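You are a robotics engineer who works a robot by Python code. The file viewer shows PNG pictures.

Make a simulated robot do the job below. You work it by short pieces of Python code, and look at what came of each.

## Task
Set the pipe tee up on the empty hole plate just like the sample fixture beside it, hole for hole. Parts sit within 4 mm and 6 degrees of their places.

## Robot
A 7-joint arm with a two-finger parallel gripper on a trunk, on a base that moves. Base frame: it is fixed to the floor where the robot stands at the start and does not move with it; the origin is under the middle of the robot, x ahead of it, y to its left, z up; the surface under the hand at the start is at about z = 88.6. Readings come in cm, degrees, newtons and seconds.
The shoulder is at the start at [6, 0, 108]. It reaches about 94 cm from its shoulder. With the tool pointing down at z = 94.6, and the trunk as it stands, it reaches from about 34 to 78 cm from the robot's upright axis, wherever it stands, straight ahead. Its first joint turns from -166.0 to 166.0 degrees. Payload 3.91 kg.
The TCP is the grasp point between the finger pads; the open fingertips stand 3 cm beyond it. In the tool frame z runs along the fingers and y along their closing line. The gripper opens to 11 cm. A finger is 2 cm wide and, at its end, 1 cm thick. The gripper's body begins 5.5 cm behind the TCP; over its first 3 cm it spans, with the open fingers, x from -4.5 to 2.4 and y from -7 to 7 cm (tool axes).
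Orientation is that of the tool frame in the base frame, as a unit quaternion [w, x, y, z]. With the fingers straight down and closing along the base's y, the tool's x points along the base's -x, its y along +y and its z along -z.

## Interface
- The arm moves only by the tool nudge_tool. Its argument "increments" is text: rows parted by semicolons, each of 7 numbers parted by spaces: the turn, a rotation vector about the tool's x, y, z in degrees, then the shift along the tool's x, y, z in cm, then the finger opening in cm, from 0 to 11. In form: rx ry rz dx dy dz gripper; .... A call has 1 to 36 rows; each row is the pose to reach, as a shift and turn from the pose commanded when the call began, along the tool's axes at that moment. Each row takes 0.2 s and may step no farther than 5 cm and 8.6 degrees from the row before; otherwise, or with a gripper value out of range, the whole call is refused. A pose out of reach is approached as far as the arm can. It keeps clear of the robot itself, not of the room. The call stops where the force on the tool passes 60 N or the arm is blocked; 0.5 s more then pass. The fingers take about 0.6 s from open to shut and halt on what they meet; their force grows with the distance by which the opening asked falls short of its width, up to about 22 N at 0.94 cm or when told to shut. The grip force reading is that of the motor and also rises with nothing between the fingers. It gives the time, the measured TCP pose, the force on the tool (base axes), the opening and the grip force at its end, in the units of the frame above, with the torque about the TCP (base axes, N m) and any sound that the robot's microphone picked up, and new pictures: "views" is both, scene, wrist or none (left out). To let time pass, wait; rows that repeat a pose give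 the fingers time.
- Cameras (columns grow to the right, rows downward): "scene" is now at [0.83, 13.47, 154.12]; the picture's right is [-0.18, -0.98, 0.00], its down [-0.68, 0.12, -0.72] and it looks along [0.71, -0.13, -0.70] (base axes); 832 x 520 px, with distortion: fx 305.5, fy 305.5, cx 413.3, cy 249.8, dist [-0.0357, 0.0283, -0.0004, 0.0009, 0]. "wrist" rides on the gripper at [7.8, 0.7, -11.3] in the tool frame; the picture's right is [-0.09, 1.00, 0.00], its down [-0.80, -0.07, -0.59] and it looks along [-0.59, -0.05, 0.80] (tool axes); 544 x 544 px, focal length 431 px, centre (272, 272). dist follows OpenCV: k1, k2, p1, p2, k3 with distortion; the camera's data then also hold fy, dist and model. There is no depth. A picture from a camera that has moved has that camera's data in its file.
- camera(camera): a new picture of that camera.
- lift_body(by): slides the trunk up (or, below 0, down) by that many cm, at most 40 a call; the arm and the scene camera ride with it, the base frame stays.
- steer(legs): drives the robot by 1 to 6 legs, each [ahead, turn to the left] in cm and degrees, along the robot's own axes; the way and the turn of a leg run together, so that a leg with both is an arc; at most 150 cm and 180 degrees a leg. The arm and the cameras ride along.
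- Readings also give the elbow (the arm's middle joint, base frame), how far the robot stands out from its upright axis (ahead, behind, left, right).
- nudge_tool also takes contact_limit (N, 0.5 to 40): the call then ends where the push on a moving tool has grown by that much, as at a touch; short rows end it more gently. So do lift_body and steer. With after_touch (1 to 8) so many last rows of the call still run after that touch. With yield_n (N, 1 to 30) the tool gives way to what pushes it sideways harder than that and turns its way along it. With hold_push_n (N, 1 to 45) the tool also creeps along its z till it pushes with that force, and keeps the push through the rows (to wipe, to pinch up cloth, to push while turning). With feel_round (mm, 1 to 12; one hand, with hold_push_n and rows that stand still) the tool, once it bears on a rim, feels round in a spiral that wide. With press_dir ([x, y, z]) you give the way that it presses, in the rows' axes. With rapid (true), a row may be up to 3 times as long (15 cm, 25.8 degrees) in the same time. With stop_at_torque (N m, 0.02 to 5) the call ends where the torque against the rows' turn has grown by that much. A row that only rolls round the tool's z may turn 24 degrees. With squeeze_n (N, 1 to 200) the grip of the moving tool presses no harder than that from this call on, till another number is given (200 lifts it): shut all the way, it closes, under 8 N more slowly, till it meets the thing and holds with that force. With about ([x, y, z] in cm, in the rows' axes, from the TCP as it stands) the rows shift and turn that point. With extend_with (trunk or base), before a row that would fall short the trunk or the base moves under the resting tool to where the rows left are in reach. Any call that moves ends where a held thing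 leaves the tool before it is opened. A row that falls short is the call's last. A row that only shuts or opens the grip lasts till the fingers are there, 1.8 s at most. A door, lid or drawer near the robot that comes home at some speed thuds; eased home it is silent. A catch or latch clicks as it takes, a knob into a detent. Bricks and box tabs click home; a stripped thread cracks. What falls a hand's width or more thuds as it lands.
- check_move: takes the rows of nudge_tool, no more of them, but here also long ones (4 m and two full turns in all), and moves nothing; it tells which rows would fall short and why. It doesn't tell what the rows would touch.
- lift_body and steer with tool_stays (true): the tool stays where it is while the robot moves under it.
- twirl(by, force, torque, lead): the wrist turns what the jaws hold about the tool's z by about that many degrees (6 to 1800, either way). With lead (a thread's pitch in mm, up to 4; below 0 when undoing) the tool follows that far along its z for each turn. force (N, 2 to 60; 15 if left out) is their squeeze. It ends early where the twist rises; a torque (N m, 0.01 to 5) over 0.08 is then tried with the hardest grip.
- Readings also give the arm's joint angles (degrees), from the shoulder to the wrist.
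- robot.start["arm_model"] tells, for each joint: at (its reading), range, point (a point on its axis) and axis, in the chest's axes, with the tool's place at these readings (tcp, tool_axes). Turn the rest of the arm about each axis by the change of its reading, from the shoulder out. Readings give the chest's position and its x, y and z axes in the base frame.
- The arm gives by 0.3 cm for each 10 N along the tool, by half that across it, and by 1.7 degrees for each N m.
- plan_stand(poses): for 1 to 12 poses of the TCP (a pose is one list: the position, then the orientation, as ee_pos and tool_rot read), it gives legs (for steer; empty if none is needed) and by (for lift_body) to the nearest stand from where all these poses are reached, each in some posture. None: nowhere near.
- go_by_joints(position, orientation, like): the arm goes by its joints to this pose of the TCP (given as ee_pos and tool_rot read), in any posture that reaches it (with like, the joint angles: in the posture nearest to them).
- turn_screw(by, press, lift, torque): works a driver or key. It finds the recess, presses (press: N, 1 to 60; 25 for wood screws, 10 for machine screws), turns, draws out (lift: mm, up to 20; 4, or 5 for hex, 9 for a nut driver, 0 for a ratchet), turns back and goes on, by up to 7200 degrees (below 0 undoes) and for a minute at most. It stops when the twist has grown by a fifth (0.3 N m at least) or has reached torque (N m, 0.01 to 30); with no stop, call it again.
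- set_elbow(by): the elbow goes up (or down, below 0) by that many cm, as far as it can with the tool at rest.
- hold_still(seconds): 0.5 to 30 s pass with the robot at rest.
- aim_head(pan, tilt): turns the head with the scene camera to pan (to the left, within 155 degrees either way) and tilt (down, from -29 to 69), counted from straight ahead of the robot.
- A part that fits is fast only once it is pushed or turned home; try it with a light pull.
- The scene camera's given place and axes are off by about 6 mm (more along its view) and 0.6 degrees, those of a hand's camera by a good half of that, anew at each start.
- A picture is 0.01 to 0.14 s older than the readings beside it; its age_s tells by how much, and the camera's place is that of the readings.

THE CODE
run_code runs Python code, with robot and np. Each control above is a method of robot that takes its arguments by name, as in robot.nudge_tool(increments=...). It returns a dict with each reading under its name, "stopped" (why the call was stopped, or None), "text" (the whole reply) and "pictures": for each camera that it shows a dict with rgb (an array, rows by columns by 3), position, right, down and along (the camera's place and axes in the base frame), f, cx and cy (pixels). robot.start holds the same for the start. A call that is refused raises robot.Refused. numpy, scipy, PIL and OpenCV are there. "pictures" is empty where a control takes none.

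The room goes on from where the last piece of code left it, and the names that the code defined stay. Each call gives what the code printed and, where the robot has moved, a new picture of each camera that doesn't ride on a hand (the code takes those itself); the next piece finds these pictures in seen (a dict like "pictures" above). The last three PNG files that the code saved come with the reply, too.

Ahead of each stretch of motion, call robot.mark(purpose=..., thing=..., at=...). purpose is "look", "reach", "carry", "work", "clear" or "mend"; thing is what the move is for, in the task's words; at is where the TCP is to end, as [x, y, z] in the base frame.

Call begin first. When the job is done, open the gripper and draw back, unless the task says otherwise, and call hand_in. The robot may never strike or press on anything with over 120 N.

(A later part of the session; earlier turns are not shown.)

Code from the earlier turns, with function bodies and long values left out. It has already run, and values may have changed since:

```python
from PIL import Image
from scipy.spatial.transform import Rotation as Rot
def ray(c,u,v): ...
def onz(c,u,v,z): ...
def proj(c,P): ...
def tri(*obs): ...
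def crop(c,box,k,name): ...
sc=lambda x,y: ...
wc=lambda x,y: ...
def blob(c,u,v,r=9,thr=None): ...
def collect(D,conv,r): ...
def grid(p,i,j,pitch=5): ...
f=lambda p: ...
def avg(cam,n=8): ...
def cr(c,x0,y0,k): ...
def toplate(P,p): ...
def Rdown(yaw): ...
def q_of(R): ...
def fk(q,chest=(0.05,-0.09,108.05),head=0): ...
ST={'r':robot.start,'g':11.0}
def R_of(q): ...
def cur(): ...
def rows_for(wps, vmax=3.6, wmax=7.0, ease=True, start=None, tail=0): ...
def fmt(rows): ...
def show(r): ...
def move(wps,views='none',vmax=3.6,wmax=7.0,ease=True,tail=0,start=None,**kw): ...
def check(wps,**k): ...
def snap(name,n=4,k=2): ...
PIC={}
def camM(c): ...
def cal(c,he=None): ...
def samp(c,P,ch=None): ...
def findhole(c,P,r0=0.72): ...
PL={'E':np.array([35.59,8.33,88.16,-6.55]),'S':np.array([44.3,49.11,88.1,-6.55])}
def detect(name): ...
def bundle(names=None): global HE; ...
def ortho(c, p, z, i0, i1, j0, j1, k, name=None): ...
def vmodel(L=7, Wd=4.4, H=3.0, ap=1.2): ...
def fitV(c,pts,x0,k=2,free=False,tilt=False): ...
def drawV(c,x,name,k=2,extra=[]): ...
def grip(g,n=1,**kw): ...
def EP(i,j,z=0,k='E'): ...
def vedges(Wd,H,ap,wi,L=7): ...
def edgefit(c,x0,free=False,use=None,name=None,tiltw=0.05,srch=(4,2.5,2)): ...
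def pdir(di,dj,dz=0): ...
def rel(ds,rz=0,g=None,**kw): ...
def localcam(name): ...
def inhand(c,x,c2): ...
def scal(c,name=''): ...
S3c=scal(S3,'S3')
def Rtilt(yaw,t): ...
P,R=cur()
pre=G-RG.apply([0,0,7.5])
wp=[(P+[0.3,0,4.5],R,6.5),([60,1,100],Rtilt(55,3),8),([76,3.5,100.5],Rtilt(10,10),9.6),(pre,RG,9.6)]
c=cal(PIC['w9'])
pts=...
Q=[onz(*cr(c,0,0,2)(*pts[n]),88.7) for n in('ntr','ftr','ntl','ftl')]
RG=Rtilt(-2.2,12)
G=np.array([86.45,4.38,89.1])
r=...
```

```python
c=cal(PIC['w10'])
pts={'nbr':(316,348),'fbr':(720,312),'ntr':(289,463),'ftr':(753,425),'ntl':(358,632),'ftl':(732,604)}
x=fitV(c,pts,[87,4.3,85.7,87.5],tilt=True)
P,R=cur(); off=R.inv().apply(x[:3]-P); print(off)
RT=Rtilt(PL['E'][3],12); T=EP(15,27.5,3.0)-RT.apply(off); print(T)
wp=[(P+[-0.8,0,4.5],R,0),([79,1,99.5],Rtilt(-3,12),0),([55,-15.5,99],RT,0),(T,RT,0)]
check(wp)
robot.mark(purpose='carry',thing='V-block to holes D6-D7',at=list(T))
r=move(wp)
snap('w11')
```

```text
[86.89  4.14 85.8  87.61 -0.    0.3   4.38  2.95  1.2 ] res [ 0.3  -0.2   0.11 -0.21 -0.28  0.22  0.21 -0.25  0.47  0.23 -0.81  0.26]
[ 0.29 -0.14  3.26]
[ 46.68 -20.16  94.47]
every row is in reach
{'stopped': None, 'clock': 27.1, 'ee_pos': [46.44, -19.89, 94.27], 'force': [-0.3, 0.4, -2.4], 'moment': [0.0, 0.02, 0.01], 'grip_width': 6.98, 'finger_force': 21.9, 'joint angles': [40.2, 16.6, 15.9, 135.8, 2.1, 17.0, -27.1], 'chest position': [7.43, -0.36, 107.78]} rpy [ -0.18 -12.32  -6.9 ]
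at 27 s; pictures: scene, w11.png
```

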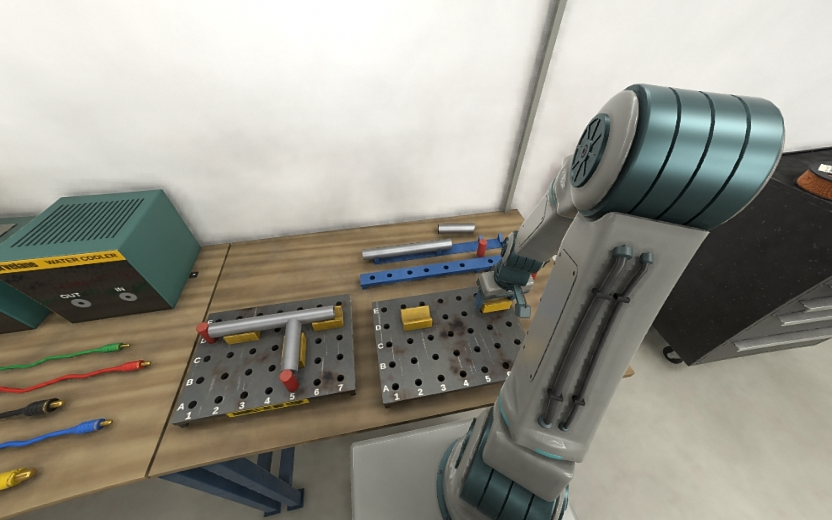

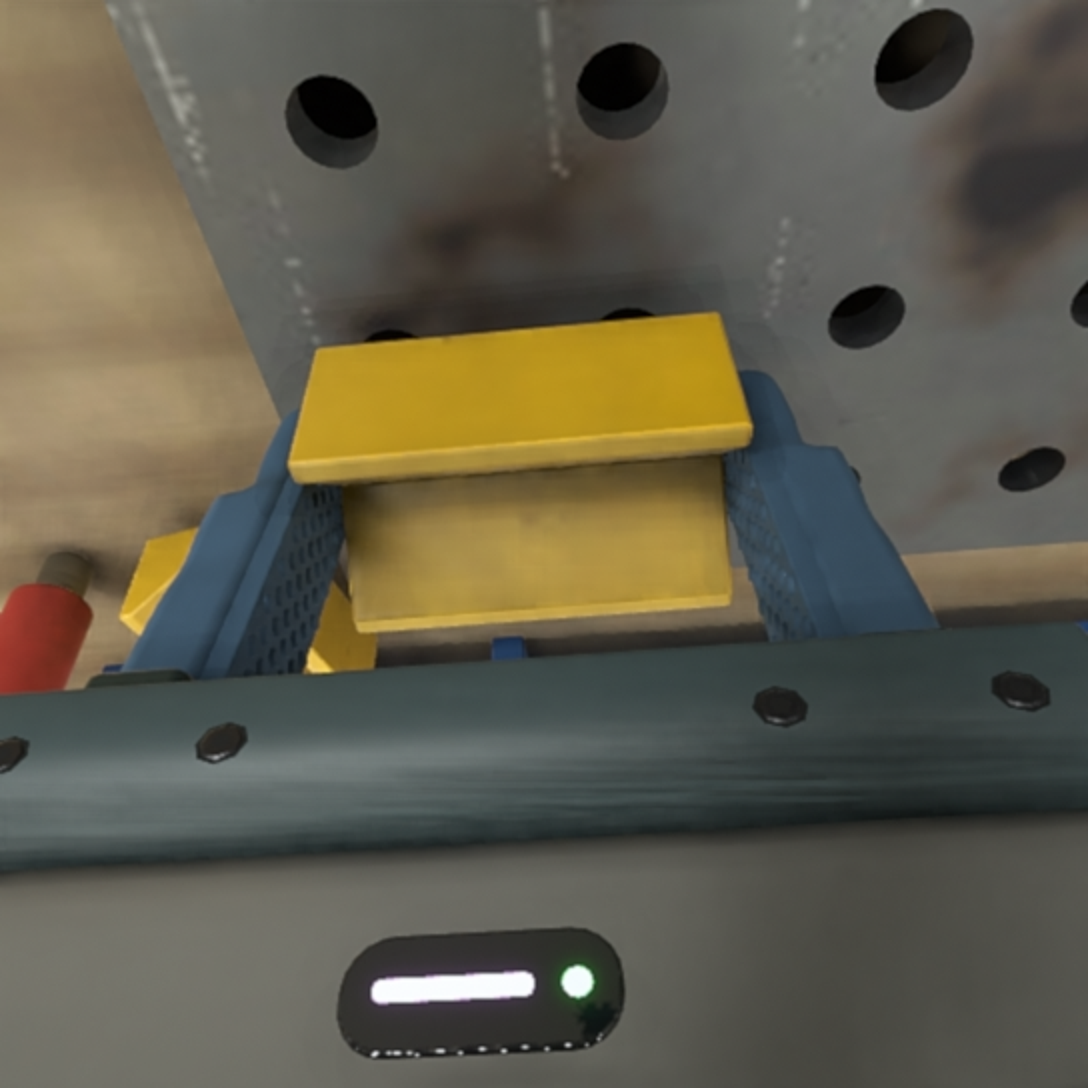

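```python
detect('w11'); bundle()
c=localcam('w11')
xp=fitV(c,pts,[47,-20,91,83.4],tilt=True); print('pts in plate',toplate(xp[:3],PL['E']),xp[3]-PL['E'][3]-90)
ved1=vedges
def ved2(Wd,H,ap,wi,L=7):
    a,b=-L/2,L/2; w=Wd/2
    return {'b':((a,w,0),(b,w,0)),'v1':((a,w,0),(a,w,H)),'v2':((b,w,0),(b,w,H)),'nl':((a,w,H),(b,w,H)),'far':((a,-w,H),(b,-w,H)),'s1':((a,-wi,H),(a,-.4,ap+.4)),'s2':((b,-wi,H),(b,-.4,ap+.4)),'nr':((a,wi,H),(b,wi,H))}
vedges=ved2
x=edgefit(c,xp,name='a.png'); print('in plate',toplate(x[:3],PL['E']),x[3]-PL['E'][3]-90,'in tool',c['Rt'].inv().apply(x[:3]-c['tcp']))
```

```text
w11 5 holes r 0.7762731941594788
HE [ 0.32  0.18 -0.18 -0.04  0.24  0.16] sd [0.04 0.04 0.28 0.07 0.08 0.08]
E [35.34  8.68 88.39 -6.55] [0.03 0.05 0.28 0.1 ] S [44.03 49.44 88.39 -6.53] rms 0.520464366277427
per-view [0.06 0.06 0.05 0.03 0.15 0.05]
w11 5 holes r 0.7754661029383658
local [ 0.   -0.03  0.03  0.03 -0.01  0.  ] rms 0.18087032442329493
[ 46.97 -19.95  91.14  82.98  -0.41   0.51   4.38   2.95   1.2 ] res [ 0.3  -0.2   0.11 -0.21 -0.28  0.22  0.21 -0.25  0.47  0.23 -0.81  0.26]
pts in plate [14.81 27.12  2.75] -0.47207401065132615
edgefit [ 47.04 -20.    91.04  82.83  -1.17   0.61   4.4    3.     1.24   1.7 ] rms 1.11 {'b': 40, 'v1': 11, 'v2': 11, 'nl': 46, 'far': 37, 's1': 9, 's2': 10, 'nr': 45}
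in plate [14.89 27.15  2.66] -0.6246203294894457 in tool [ 0.09 -0.03  3.28]
at 27 s; pictures: a.png
```

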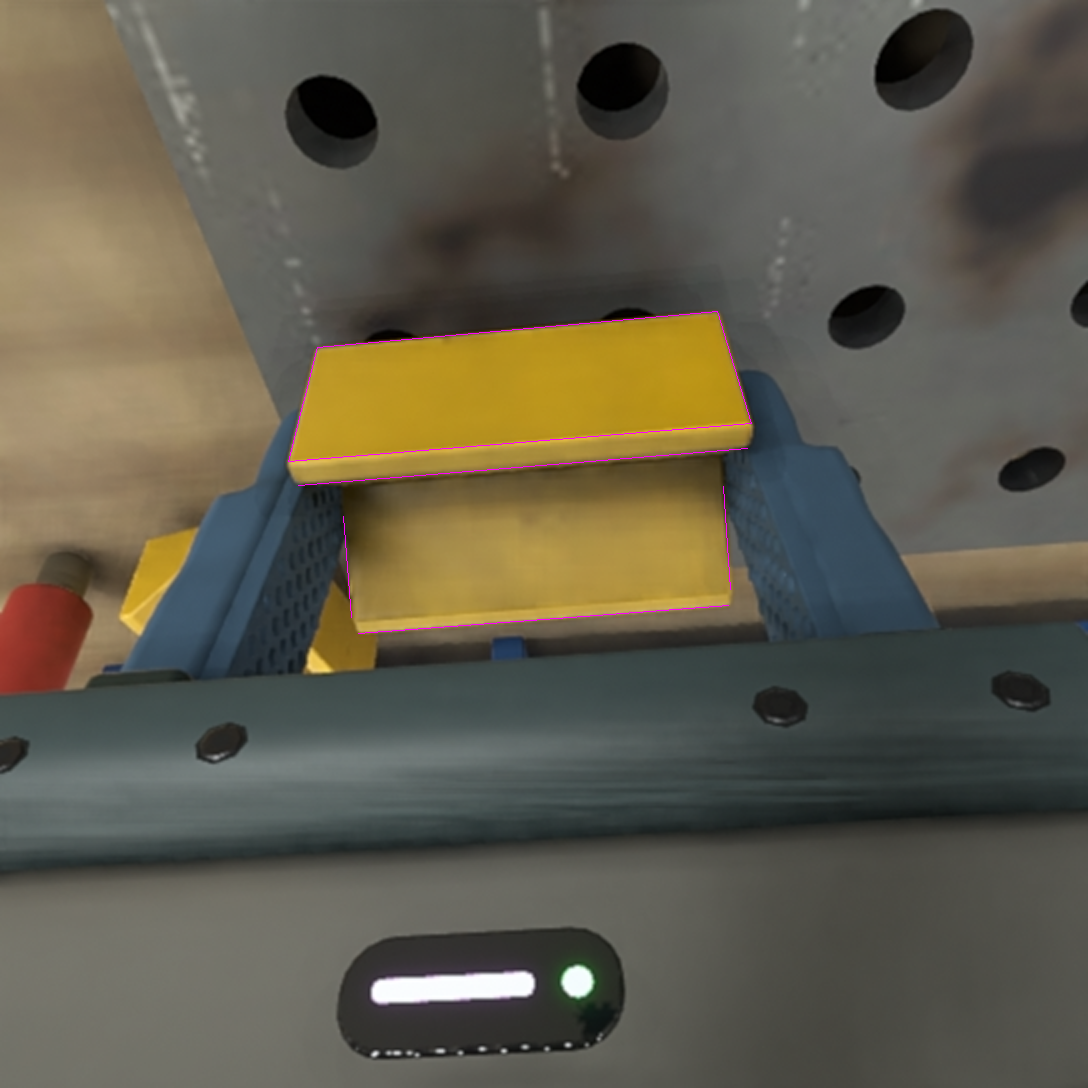

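```python
def insert(di,dj,rz,first,depth,lim=7,step=0.4):
    P,R=cur(); R2=Rot.from_euler('z',rz,degrees=True)*R; rv=list((R.inv()*R2).as_rotvec(degrees=True))
    zs=[first*.4,first]+list(np.arange(first+step,depth,step))+[depth]
    fr=[.7,1]+[1]*(len(zs)-2)
    rows=[[a*f for a in rv]+list(R.inv().apply(pdir(di*f,dj*f,-z)))+[ST['g']] for z,f in zip(zs,fr)]
    r=robot.nudge_tool(increments=fmt(rows),views='none',contact_limit=lim); ST['r']=r; show(r); print('sank',P[2]-r['ee_pos'][2]); return r
robot.mark(purpose='carry',thing='V-block into holes D6-D7',at=[46.55,-20.3,91.5])
r=insert(.16,.37,.5,.35,3.15)
snap('w12'); c2=localcam('w12'); x2=edgefit(c2,inhand(c,x,c2),name='a.png')
print('in plate',toplate(x2[:3],PL['E']),x2[3]-PL['E'][3]-90)
```

```text
{'stopped': "stopped in row 9: the force on the tool changed by as much as was asked; the commanded pose now lies on the row's line, as far along as the tool got", 'clock': 29.5, 'ee_pos': [46.67, -20.23, 91.75], 'force': [-1.0, 0.6, -1.2], 'moment': [0.02, 0.04, 0.01], 'grip_width': 6.98, 'finger_force': 22.0, 'joint angles': [39.3, 20.8, 14.6, 135.8, 0.9, 13.0, -27.2], 'chest position': [7.43, -0.37, 107.77]} rpy [ -0.24 -12.2   -6.43]
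sank 2.519999999999996
w12 4 holes r 0.7809199136003009
local [-0.02  0.01  0.05  0.03  0.02  0.04] rms 0.25232992209593086
edgefit [ 47.23 -20.36  88.57  83.42  -1.21   0.55   4.4    2.99   1.24   1.7 ] rms 1.1 {'b': 40, 'v1': 11, 'v2': 11, 'nl': 46, 'far': 37, 's1': 9, 's2': 10, 'nr': 45}
in plate [15.12 27.5   0.18] -0.03262029173313863
at 30 s; pictures: scene, w12.png, a.png
```

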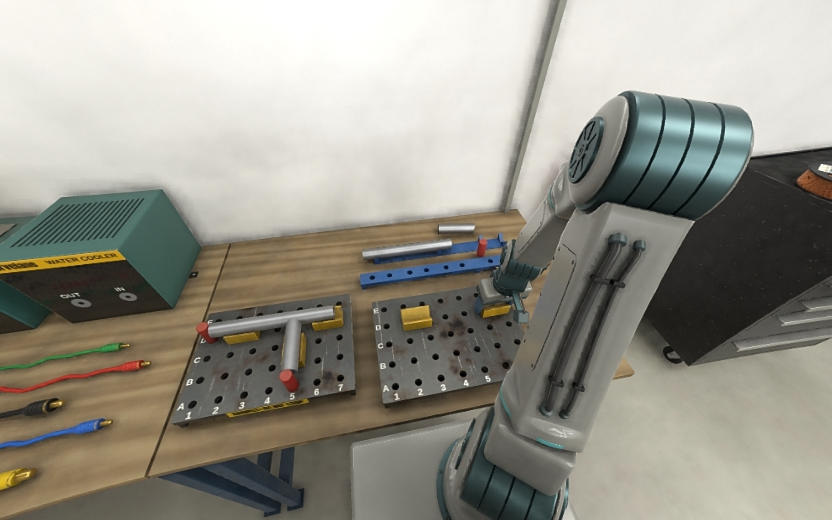

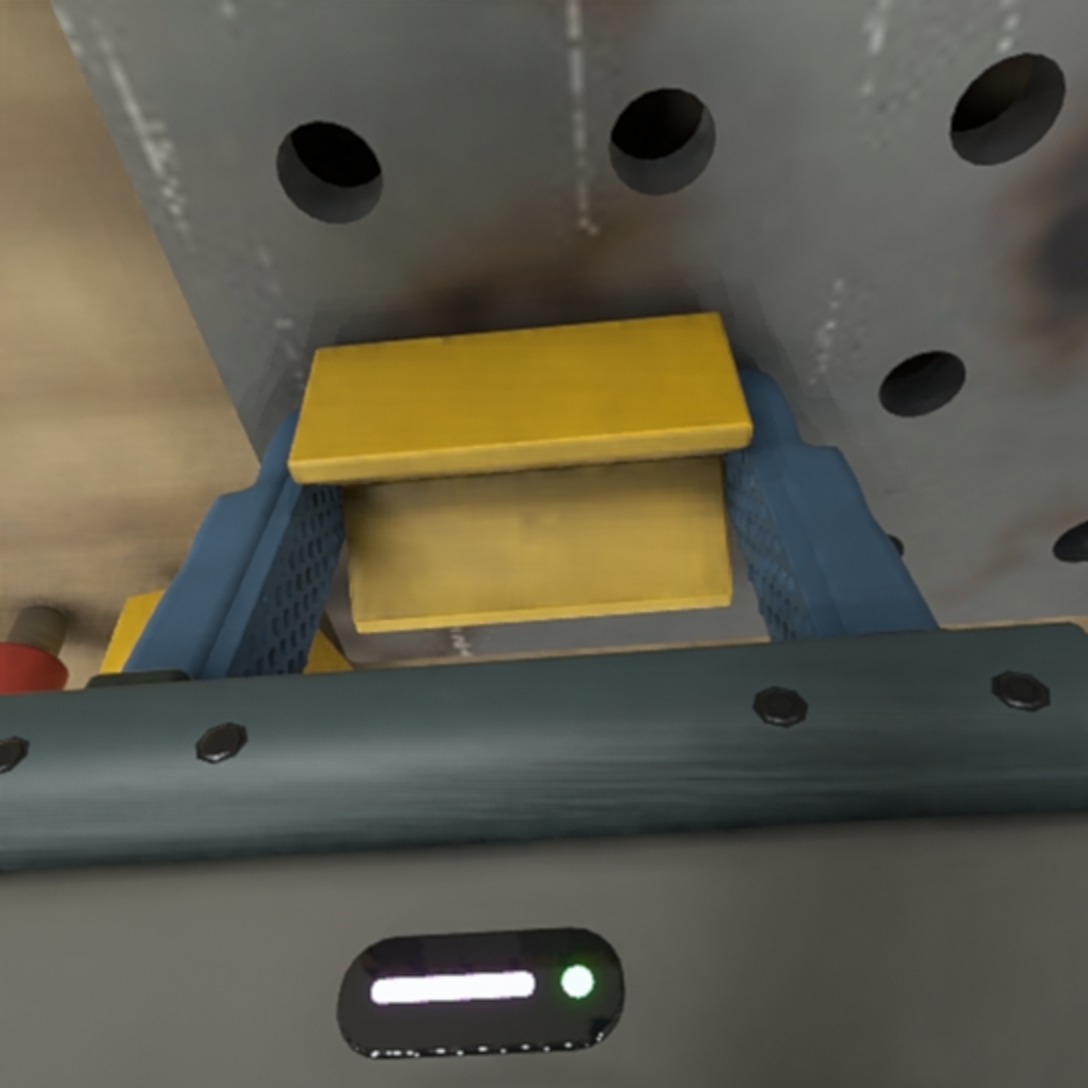

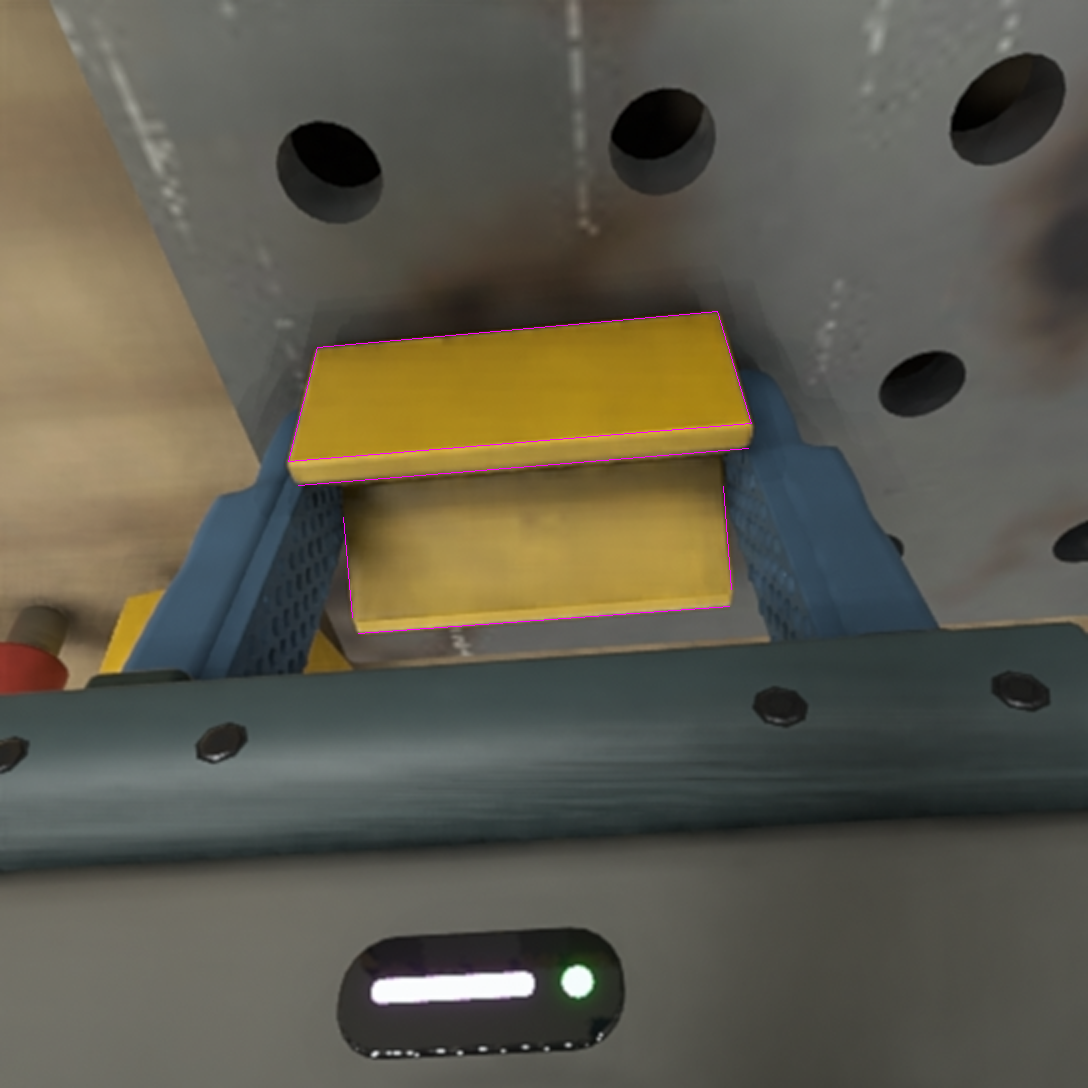

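```python
P,R=cur()
robot.mark(purpose='clear',thing='V-block in D6-D7',at=list(P+[0,0,4.5]))
r=grip(8.6)
pre=np.array([55.6,-30.7,97.5]); RG=Rdown(5.2)
wp=[(P+[-0.3,0,4.3],R,8.6),([50,-24.5,98.5],Rtilt(-1,6),7.4),(pre,RG,6.2)]
check(wp)
robot.mark(purpose='reach',thing='third V-block',at=list(pre))
r=move(wp,vmax=3)
snap('w13')
```

```text
{'stopped': None, 'clock': 30.1, 'ee_pos': [46.69, -20.25, 91.75], 'force': [-0.1, -1.1, 0.6], 'moment': [-0.02, -0.02, 0.04], 'grip_width': 8.61, 'finger_force': 0.0, 'joint angles': [39.3, 20.8, 14.6, 135.7, 0.9, 13.0, -27.2], 'chest position': [7.42, -0.37, 107.78]} rpy [ -0.24 -12.2   -6.43]
every row is in reach
{'stopped': None, 'clock': 32.3, 'ee_pos': [55.52, -30.84, 97.44], 'force': [1.1, 0.5, 0.4], 'moment': [-0.03, -0.03, -0.01], 'grip_width': 6.21, 'finger_force': 0.2, 'joint angles': [38.4, 31.7, 12.9, 100.6, -8.6, 48.7, -33.6], 'chest position': [7.44, -0.38, 107.78]} rpy [ 0.34 -0.13  5.39]
at 32 s; pictures: scene, w13.png
```

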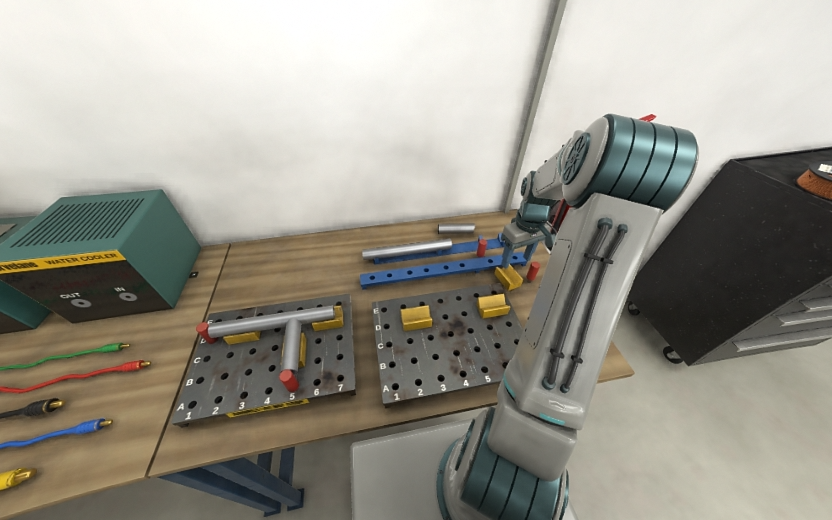

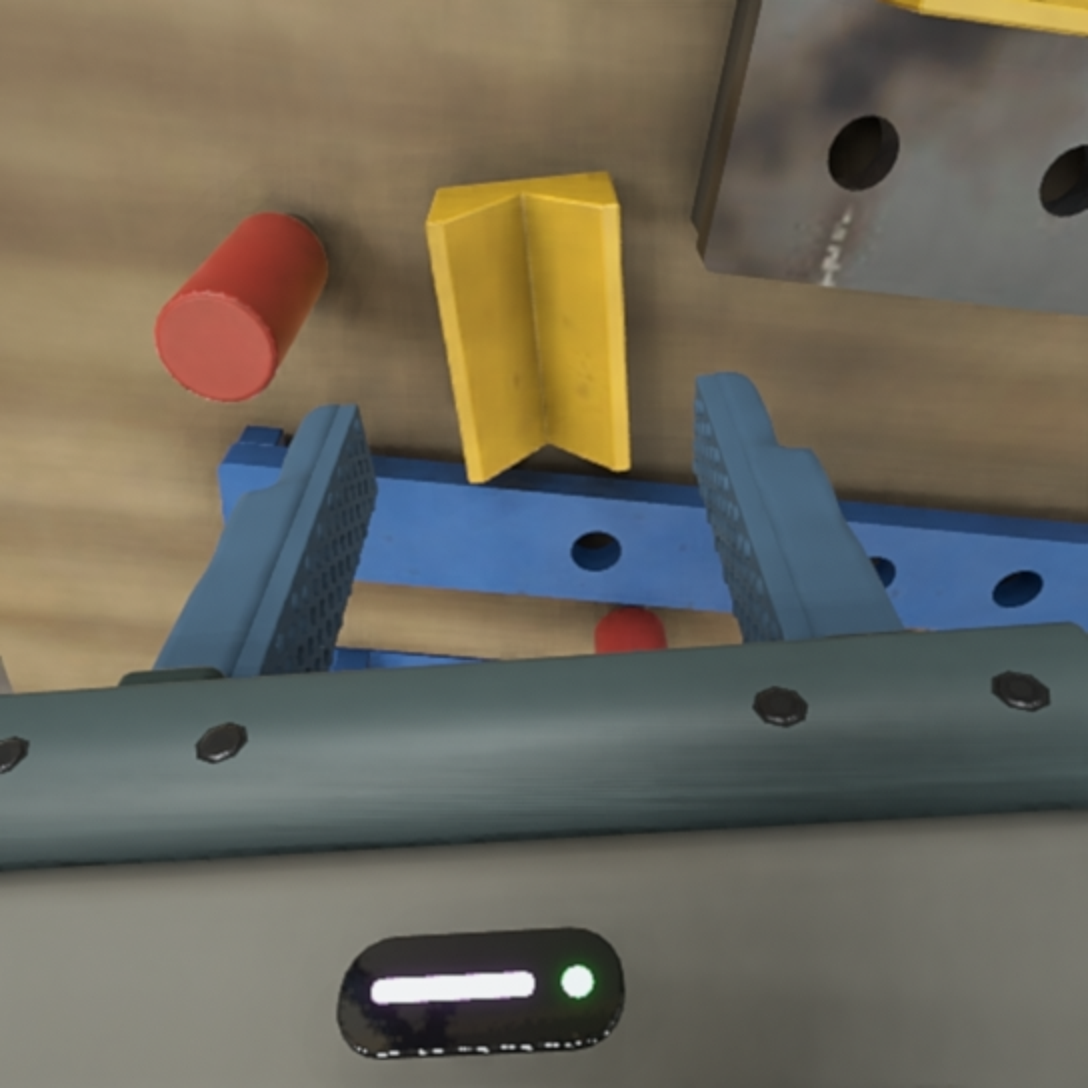

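```python
c=cal(PIC['w13']); vedges=ved1
pts={'ntl':(426,222),'ntr':(620,203),'ftl':(470,483),'ftr':(631,470),'nbl':(437,188),'nbr':(607,171),'na':(523,194),'fa':(549,444)}
x=fitV(c,pts,[56.4,-30.7,85.8,5]); xe=edgefit(c,x)
w2=cr(c,0,0,2); Rb=Rot.from_euler('z',x[3],degrees=True)
for n,p,z in [('corner',(705,267),PL['E'][2]),('pin2 top',(216,346),91),('pin2 top',(216,346),91.3)]:
    Q=onz(*w2(*p),z); print(n,Q,Rb.inv().apply(Q-x[:3]))
print(tri(w2(216,346),cr(S3c,420,215,10)(1155,497)))
P,R=cur(); T=EP(7.5,20,3.6); RT=Rdown(PL['E'][3])
check([(T+[0,0,3],RT,0),(T,RT,0)])
```

```text
[ 56.37 -30.67  85.94   5.67  -0.    -0.     4.38   2.95   1.2 ] res [-0.27  0.53 -0.49  0.28  0.22  0.07 -0.5  -0.29  0.07  0.22  1.33 -0.13
 -0.25 -0.79 -0.03  0.04]
edgefit [ 56.37 -30.71  85.87   5.7   -0.32   0.64   4.4    3.     1.24   1.78] rms 0.24 {'nb': 17, 'nvl': 4, 'nvr': 4, 'tl': 26, 'tr': 26, 'fl': 7, 'fr': 7, 'nl': 8, 'nr': 7}
corner [ 54.27 -26.64  88.39] [-1.69  4.22  2.44]
pin2 top [ 55.14 -37.75  91.  ] [-1.92 -6.92  5.06]
pin2 top [ 55.01 -37.63  91.3 ] [-2.04 -6.79  5.36]
(array([ 54.81, -37.37,  91.87]), [0.06, 0.06])
every row is in reach
at 32 s; pictures: scene
```

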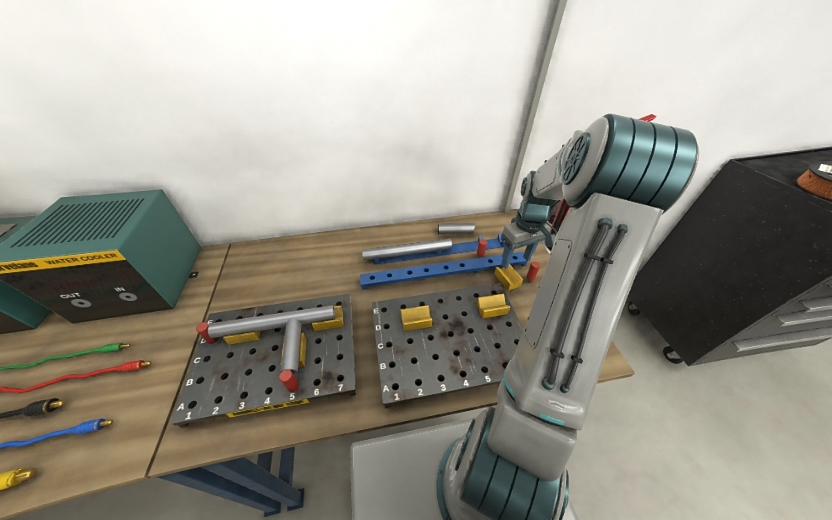

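```python
RG=Rdown(5.7); G=np.array([56.37,-30.65,89.5])+Rb.apply([0.2,0,0])
robot.mark(purpose='reach',thing='third V-block',at=list(G))
r=move([(G+[0,0,4.5],RG,5.6),(G,RG,5.6)],vmax=1.6)
snap('w14')
if not r['stopped']: r=grip(0)
snap('w15')
```

```text
{'stopped': None, 'clock': 34.3, 'ee_pos': [56.62, -30.69, 89.51], 'force': [0.1, -0.6, 0.3], 'moment': [0.02, 0.03, 0.0], 'grip_width': 5.55, 'finger_force': 0.1, 'joint angles': [35.5, 40.1, 10.7, 101.0, -11.1, 39.8, -31.1], 'chest position': [7.44, -0.38, 107.78]} rpy [-0.23  0.01  5.73]
{'stopped': None, 'clock': 35.3, 'ee_pos': [56.47, -30.59, 89.49], 'force': [-0.8, 1.0, -0.2], 'moment': [0.0, 0.01, -0.01], 'grip_width': 4.34, 'finger_force': 22.4, 'joint angles': [35.6, 40.1, 10.7, 101.0, -11.0, 40.0, -31.2], 'chest position': [7.42, -0.37, 107.78]} rpy [-0.11  0.01  5.73]
at 35 s; pictures: scene, w14.png, w15.png
```

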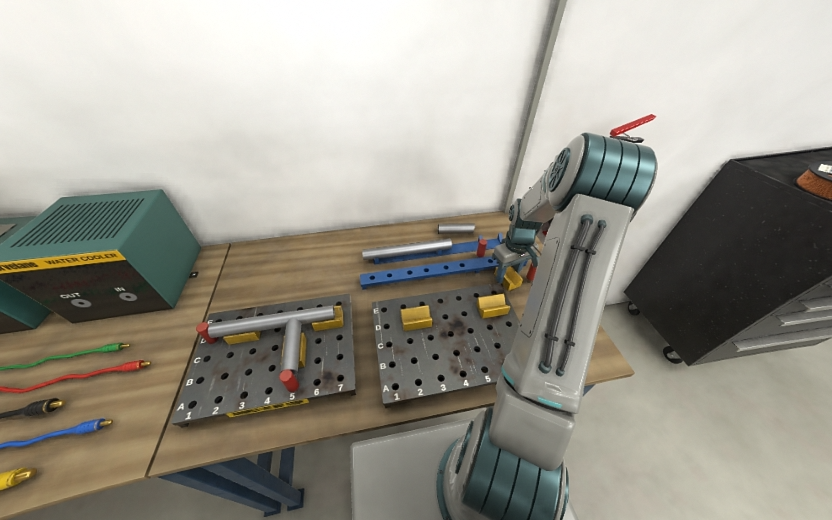

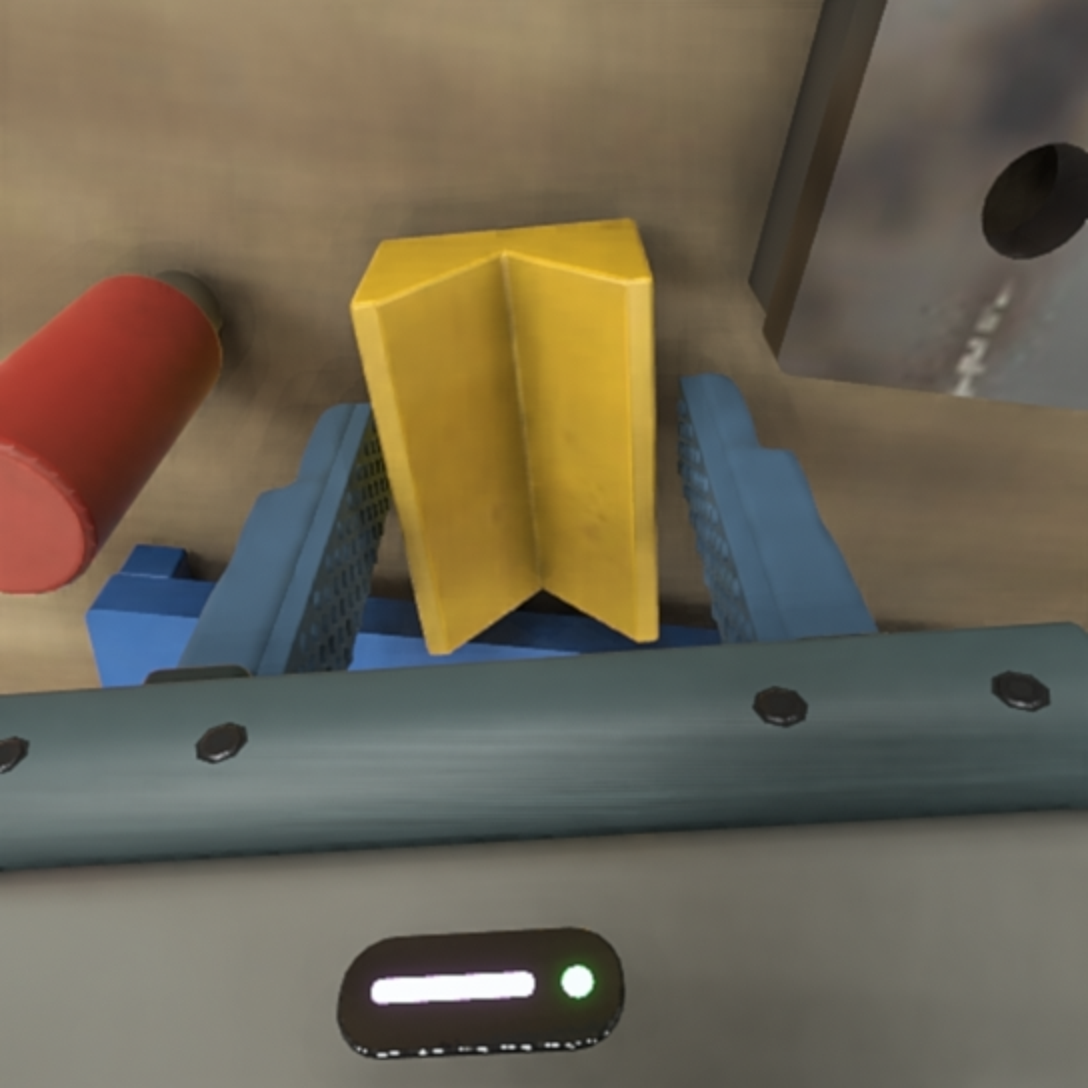

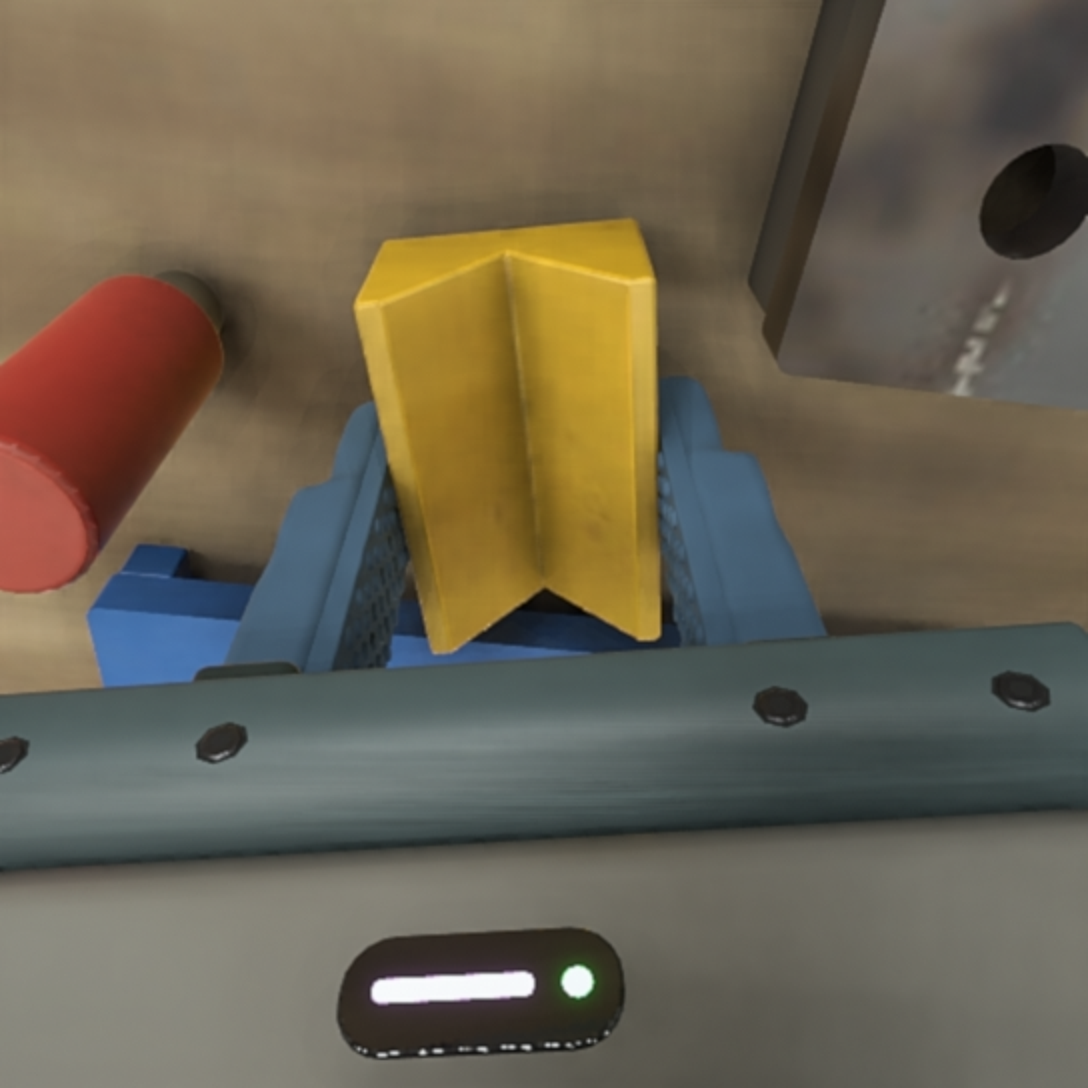

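```python
P,R=cur(); RT=Rdown(PL['E'][3]); T=EP(7.5+.2,20,3.0+3.7)
wp=[(P+[0,0,6],R,0),([51.5,-25,99.5],Rdown(1),0),([42,-14,98.8],RT,0),(T,RT,0)]
check(wp)
robot.mark(purpose='carry',thing='V-block to holes B5-C5',at=list(T))
r=move(wp,vmax=3.2)
snap('w16'); detect('w16'); bundle(); c=localcam('w16')
pts={'ntl':(354,304),'ntr':(657,279),'ftl':(433,655),'ftr':(661,639),'nbl':(385,240),'nbr':(635,218),'na':(507,252),'fa':(546,588)}
xp=fitV(c,pts,np.r_[T[:2],91.4,-6.5],tilt=True); print('pts in plate',toplate(xp[:3],PL['E']),xp[3]-PL['E'][3])
x=edgefit(c,xp,name='a.png'); print('in plate',toplate(x[:3],PL['E']),x[3]-PL['E'][3])
```

```text
every row is in reach
{'stopped': None, 'clock': 38.4, 'ee_pos': [40.73, -11.94, 95.04], 'force': [0.8, -0.4, -2.4], 'moment': [0.0, -0.01, -0.02], 'grip_width': 4.34, 'finger_force': 21.7, 'joint angles': [28.2, 9.6, 13.8, 142.9, -4.9, 28.1, -10.3], 'chest position': [7.42, -0.36, 107.78]} rpy [ 0.1   0.24 -6.65]
w16 7 holes r 0.7705037358095056
HE [ 0.29  0.25 -0.63 -0.01  0.19  0.26] sd [0.04 0.04 0.32 0.06 0.08 0.08]
E [35.31  8.74 88.85 -6.67] [0.03 0.05 0.32 0.1 ] S [44.08 49.49 88.85 -6.66] rms 0.5880595254966782
per-view [0.06 0.07 0.08 0.04 0.12 0.05]
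w16 7 holes r 0.7697813040137814
local [-0.05  0.07  0.06 -0.02  0.08 -0.01] rms 0.39805389520030243
[ 40.53 -11.95  91.89  -6.7   -0.     0.24   4.38   2.95   1.2 ] res [ 0.06  0.27 -0.24 -0.58  0.1  -0.4  -0.33 -0.19 -0.8   0.61  1.17 -0.03
  0.25  0.09 -0.29  0.28]
pts in plate [ 7.58 19.94  3.04] -0.03108207972638688
edgefit [ 40.53 -11.99  91.8   -6.73  -0.34   0.25   4.4    3.     1.24   1.78] rms 0.48 {'nb': 25, 'nvl': 7, 'nvr': 6, 'tl': 34, 'tr': 34, 'fl': 11, 'fr': 10, 'nl': 9, 'nr': 11}
in plate [ 7.59 19.99  2.95] -0.06647991739698167
at 38 s; pictures: scene, w16.png, a.png
```

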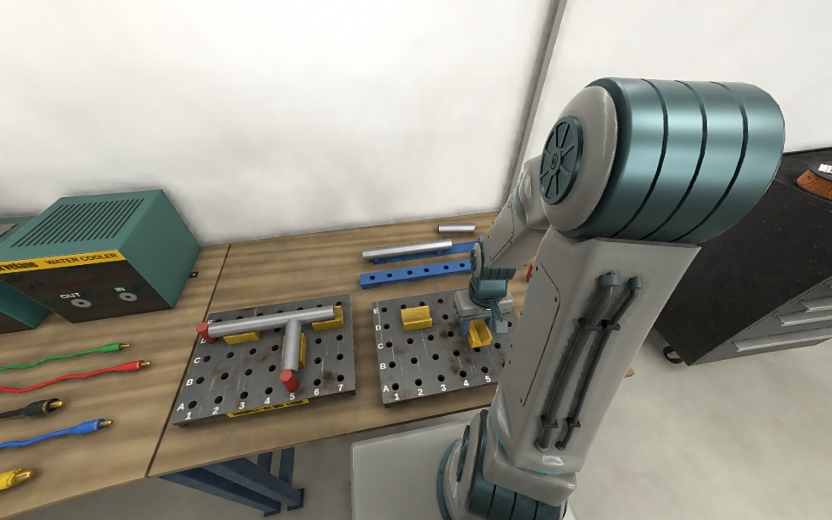

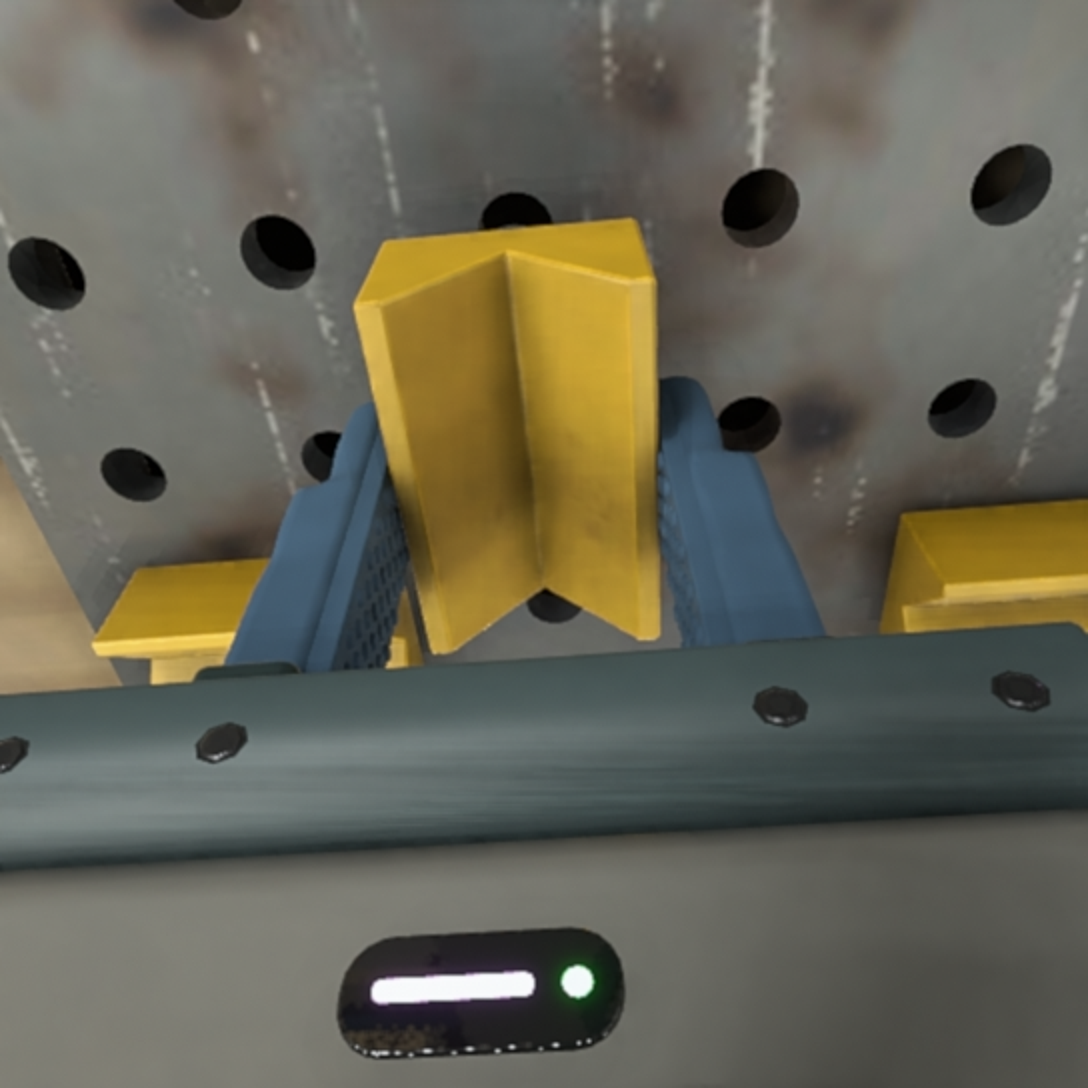

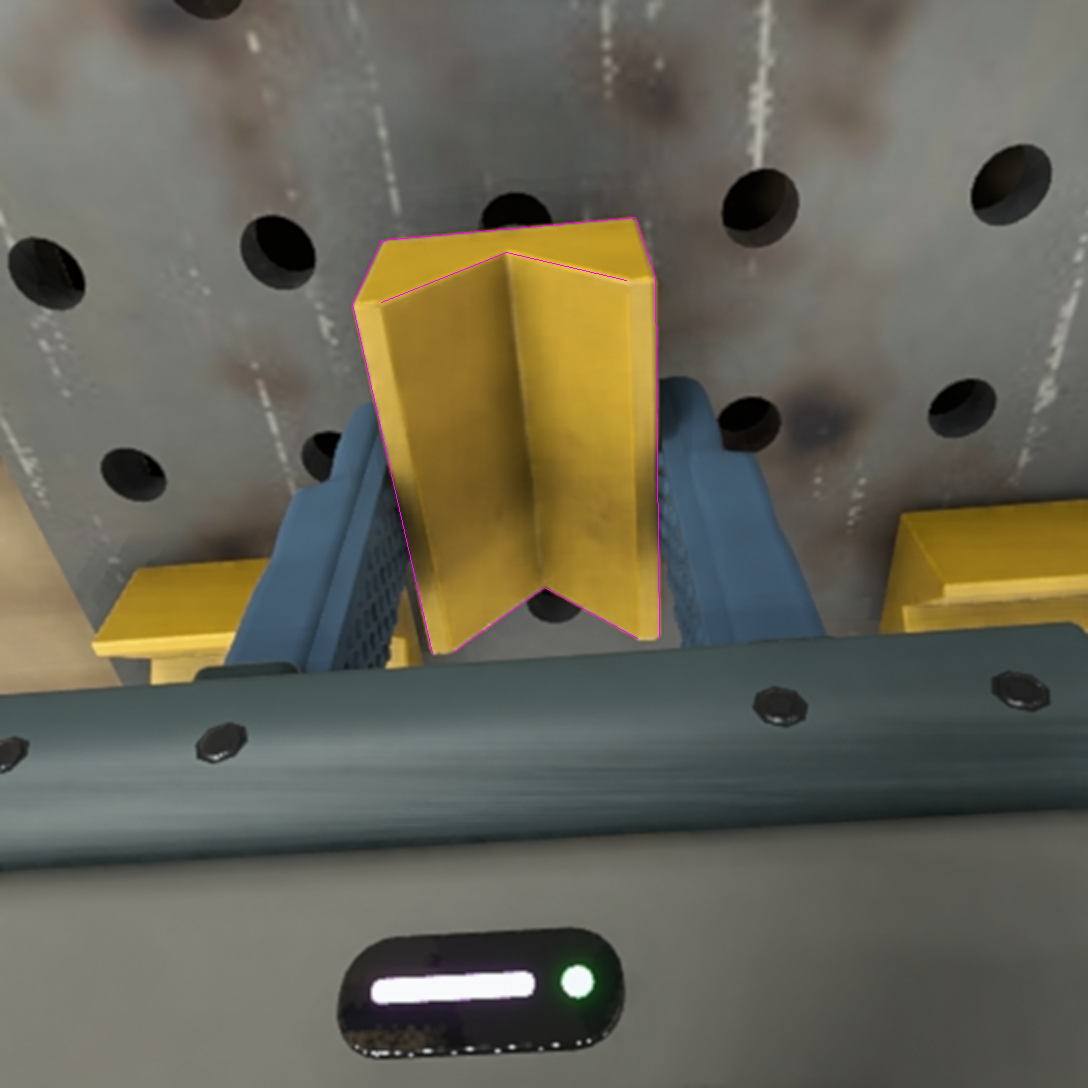

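```python
robot.mark(purpose='carry',thing='V-block into holes B5-C5',at=[40.65,-11.95,92.0])
r=insert(-.08,.02,.05,.5,3.35)
snap('w17'); c2=localcam('w17'); x2=edgefit(c2,inhand(c,x,c2),name='a.png')
print('in plate',toplate(x2[:3],PL['E']),x2[3]-PL['E'][3])
# fingertip crops for calibration
ims=[]
for n,bl,br in [('w0',(85,195),(385,170)),('w9',(100,195),(375,170)),('w3',(135,195),(340,175)),('w13',(145,195),(325,175))]:
    a=Image.fromarray(PIC[n]['rgb']); ims.append([a.crop((b[0],b[1],b[0]+60,b[1]+75)).resize((360,450),Image.BICUBIC) for b in (bl,br)])
o=Image.new('RGB',(1440,900))
for i,(a,b) in enumerate(ims): o.paste(a,(360*i,0)); o.paste(b,(360*i,450))
o.save('b.png')
```

```text
{'stopped': None, 'clock': 40.5, 'ee_pos': [40.72, -11.94, 91.94], 'force': [-1.7, 0.4, 3.7], 'moment': [0.01, 0.08, 0.0], 'grip_width': 4.34, 'finger_force': 22.5, 'joint angles': [26.0, 15.0, 11.7, 144.0, -8.5, 21.8, -6.7], 'chest position': [7.39, -0.35, 107.79]} rpy [-0.01  0.23 -6.65]
sank 3.1000000000000085
w17 4 holes r 0.768592947285178
local [-0.11 -0.06 -0.07 -0.07  0.04 -0.01] rms 0.30771590844505725
edgefit [ 40.51 -11.99  88.74  -6.79  -0.34   0.92   4.4    3.     1.24   1.78] rms 0.42 {'nb': 25, 'nvl': 7, 'nvr': 6, 'tl': 35, 'tr': 33, 'fl': 11, 'fr': 10, 'nl': 13}
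in plate [ 7.57 19.99 -0.12] -0.1237423337239667
at 41 s; pictures: scene, w17.png, a.png, b.png
```

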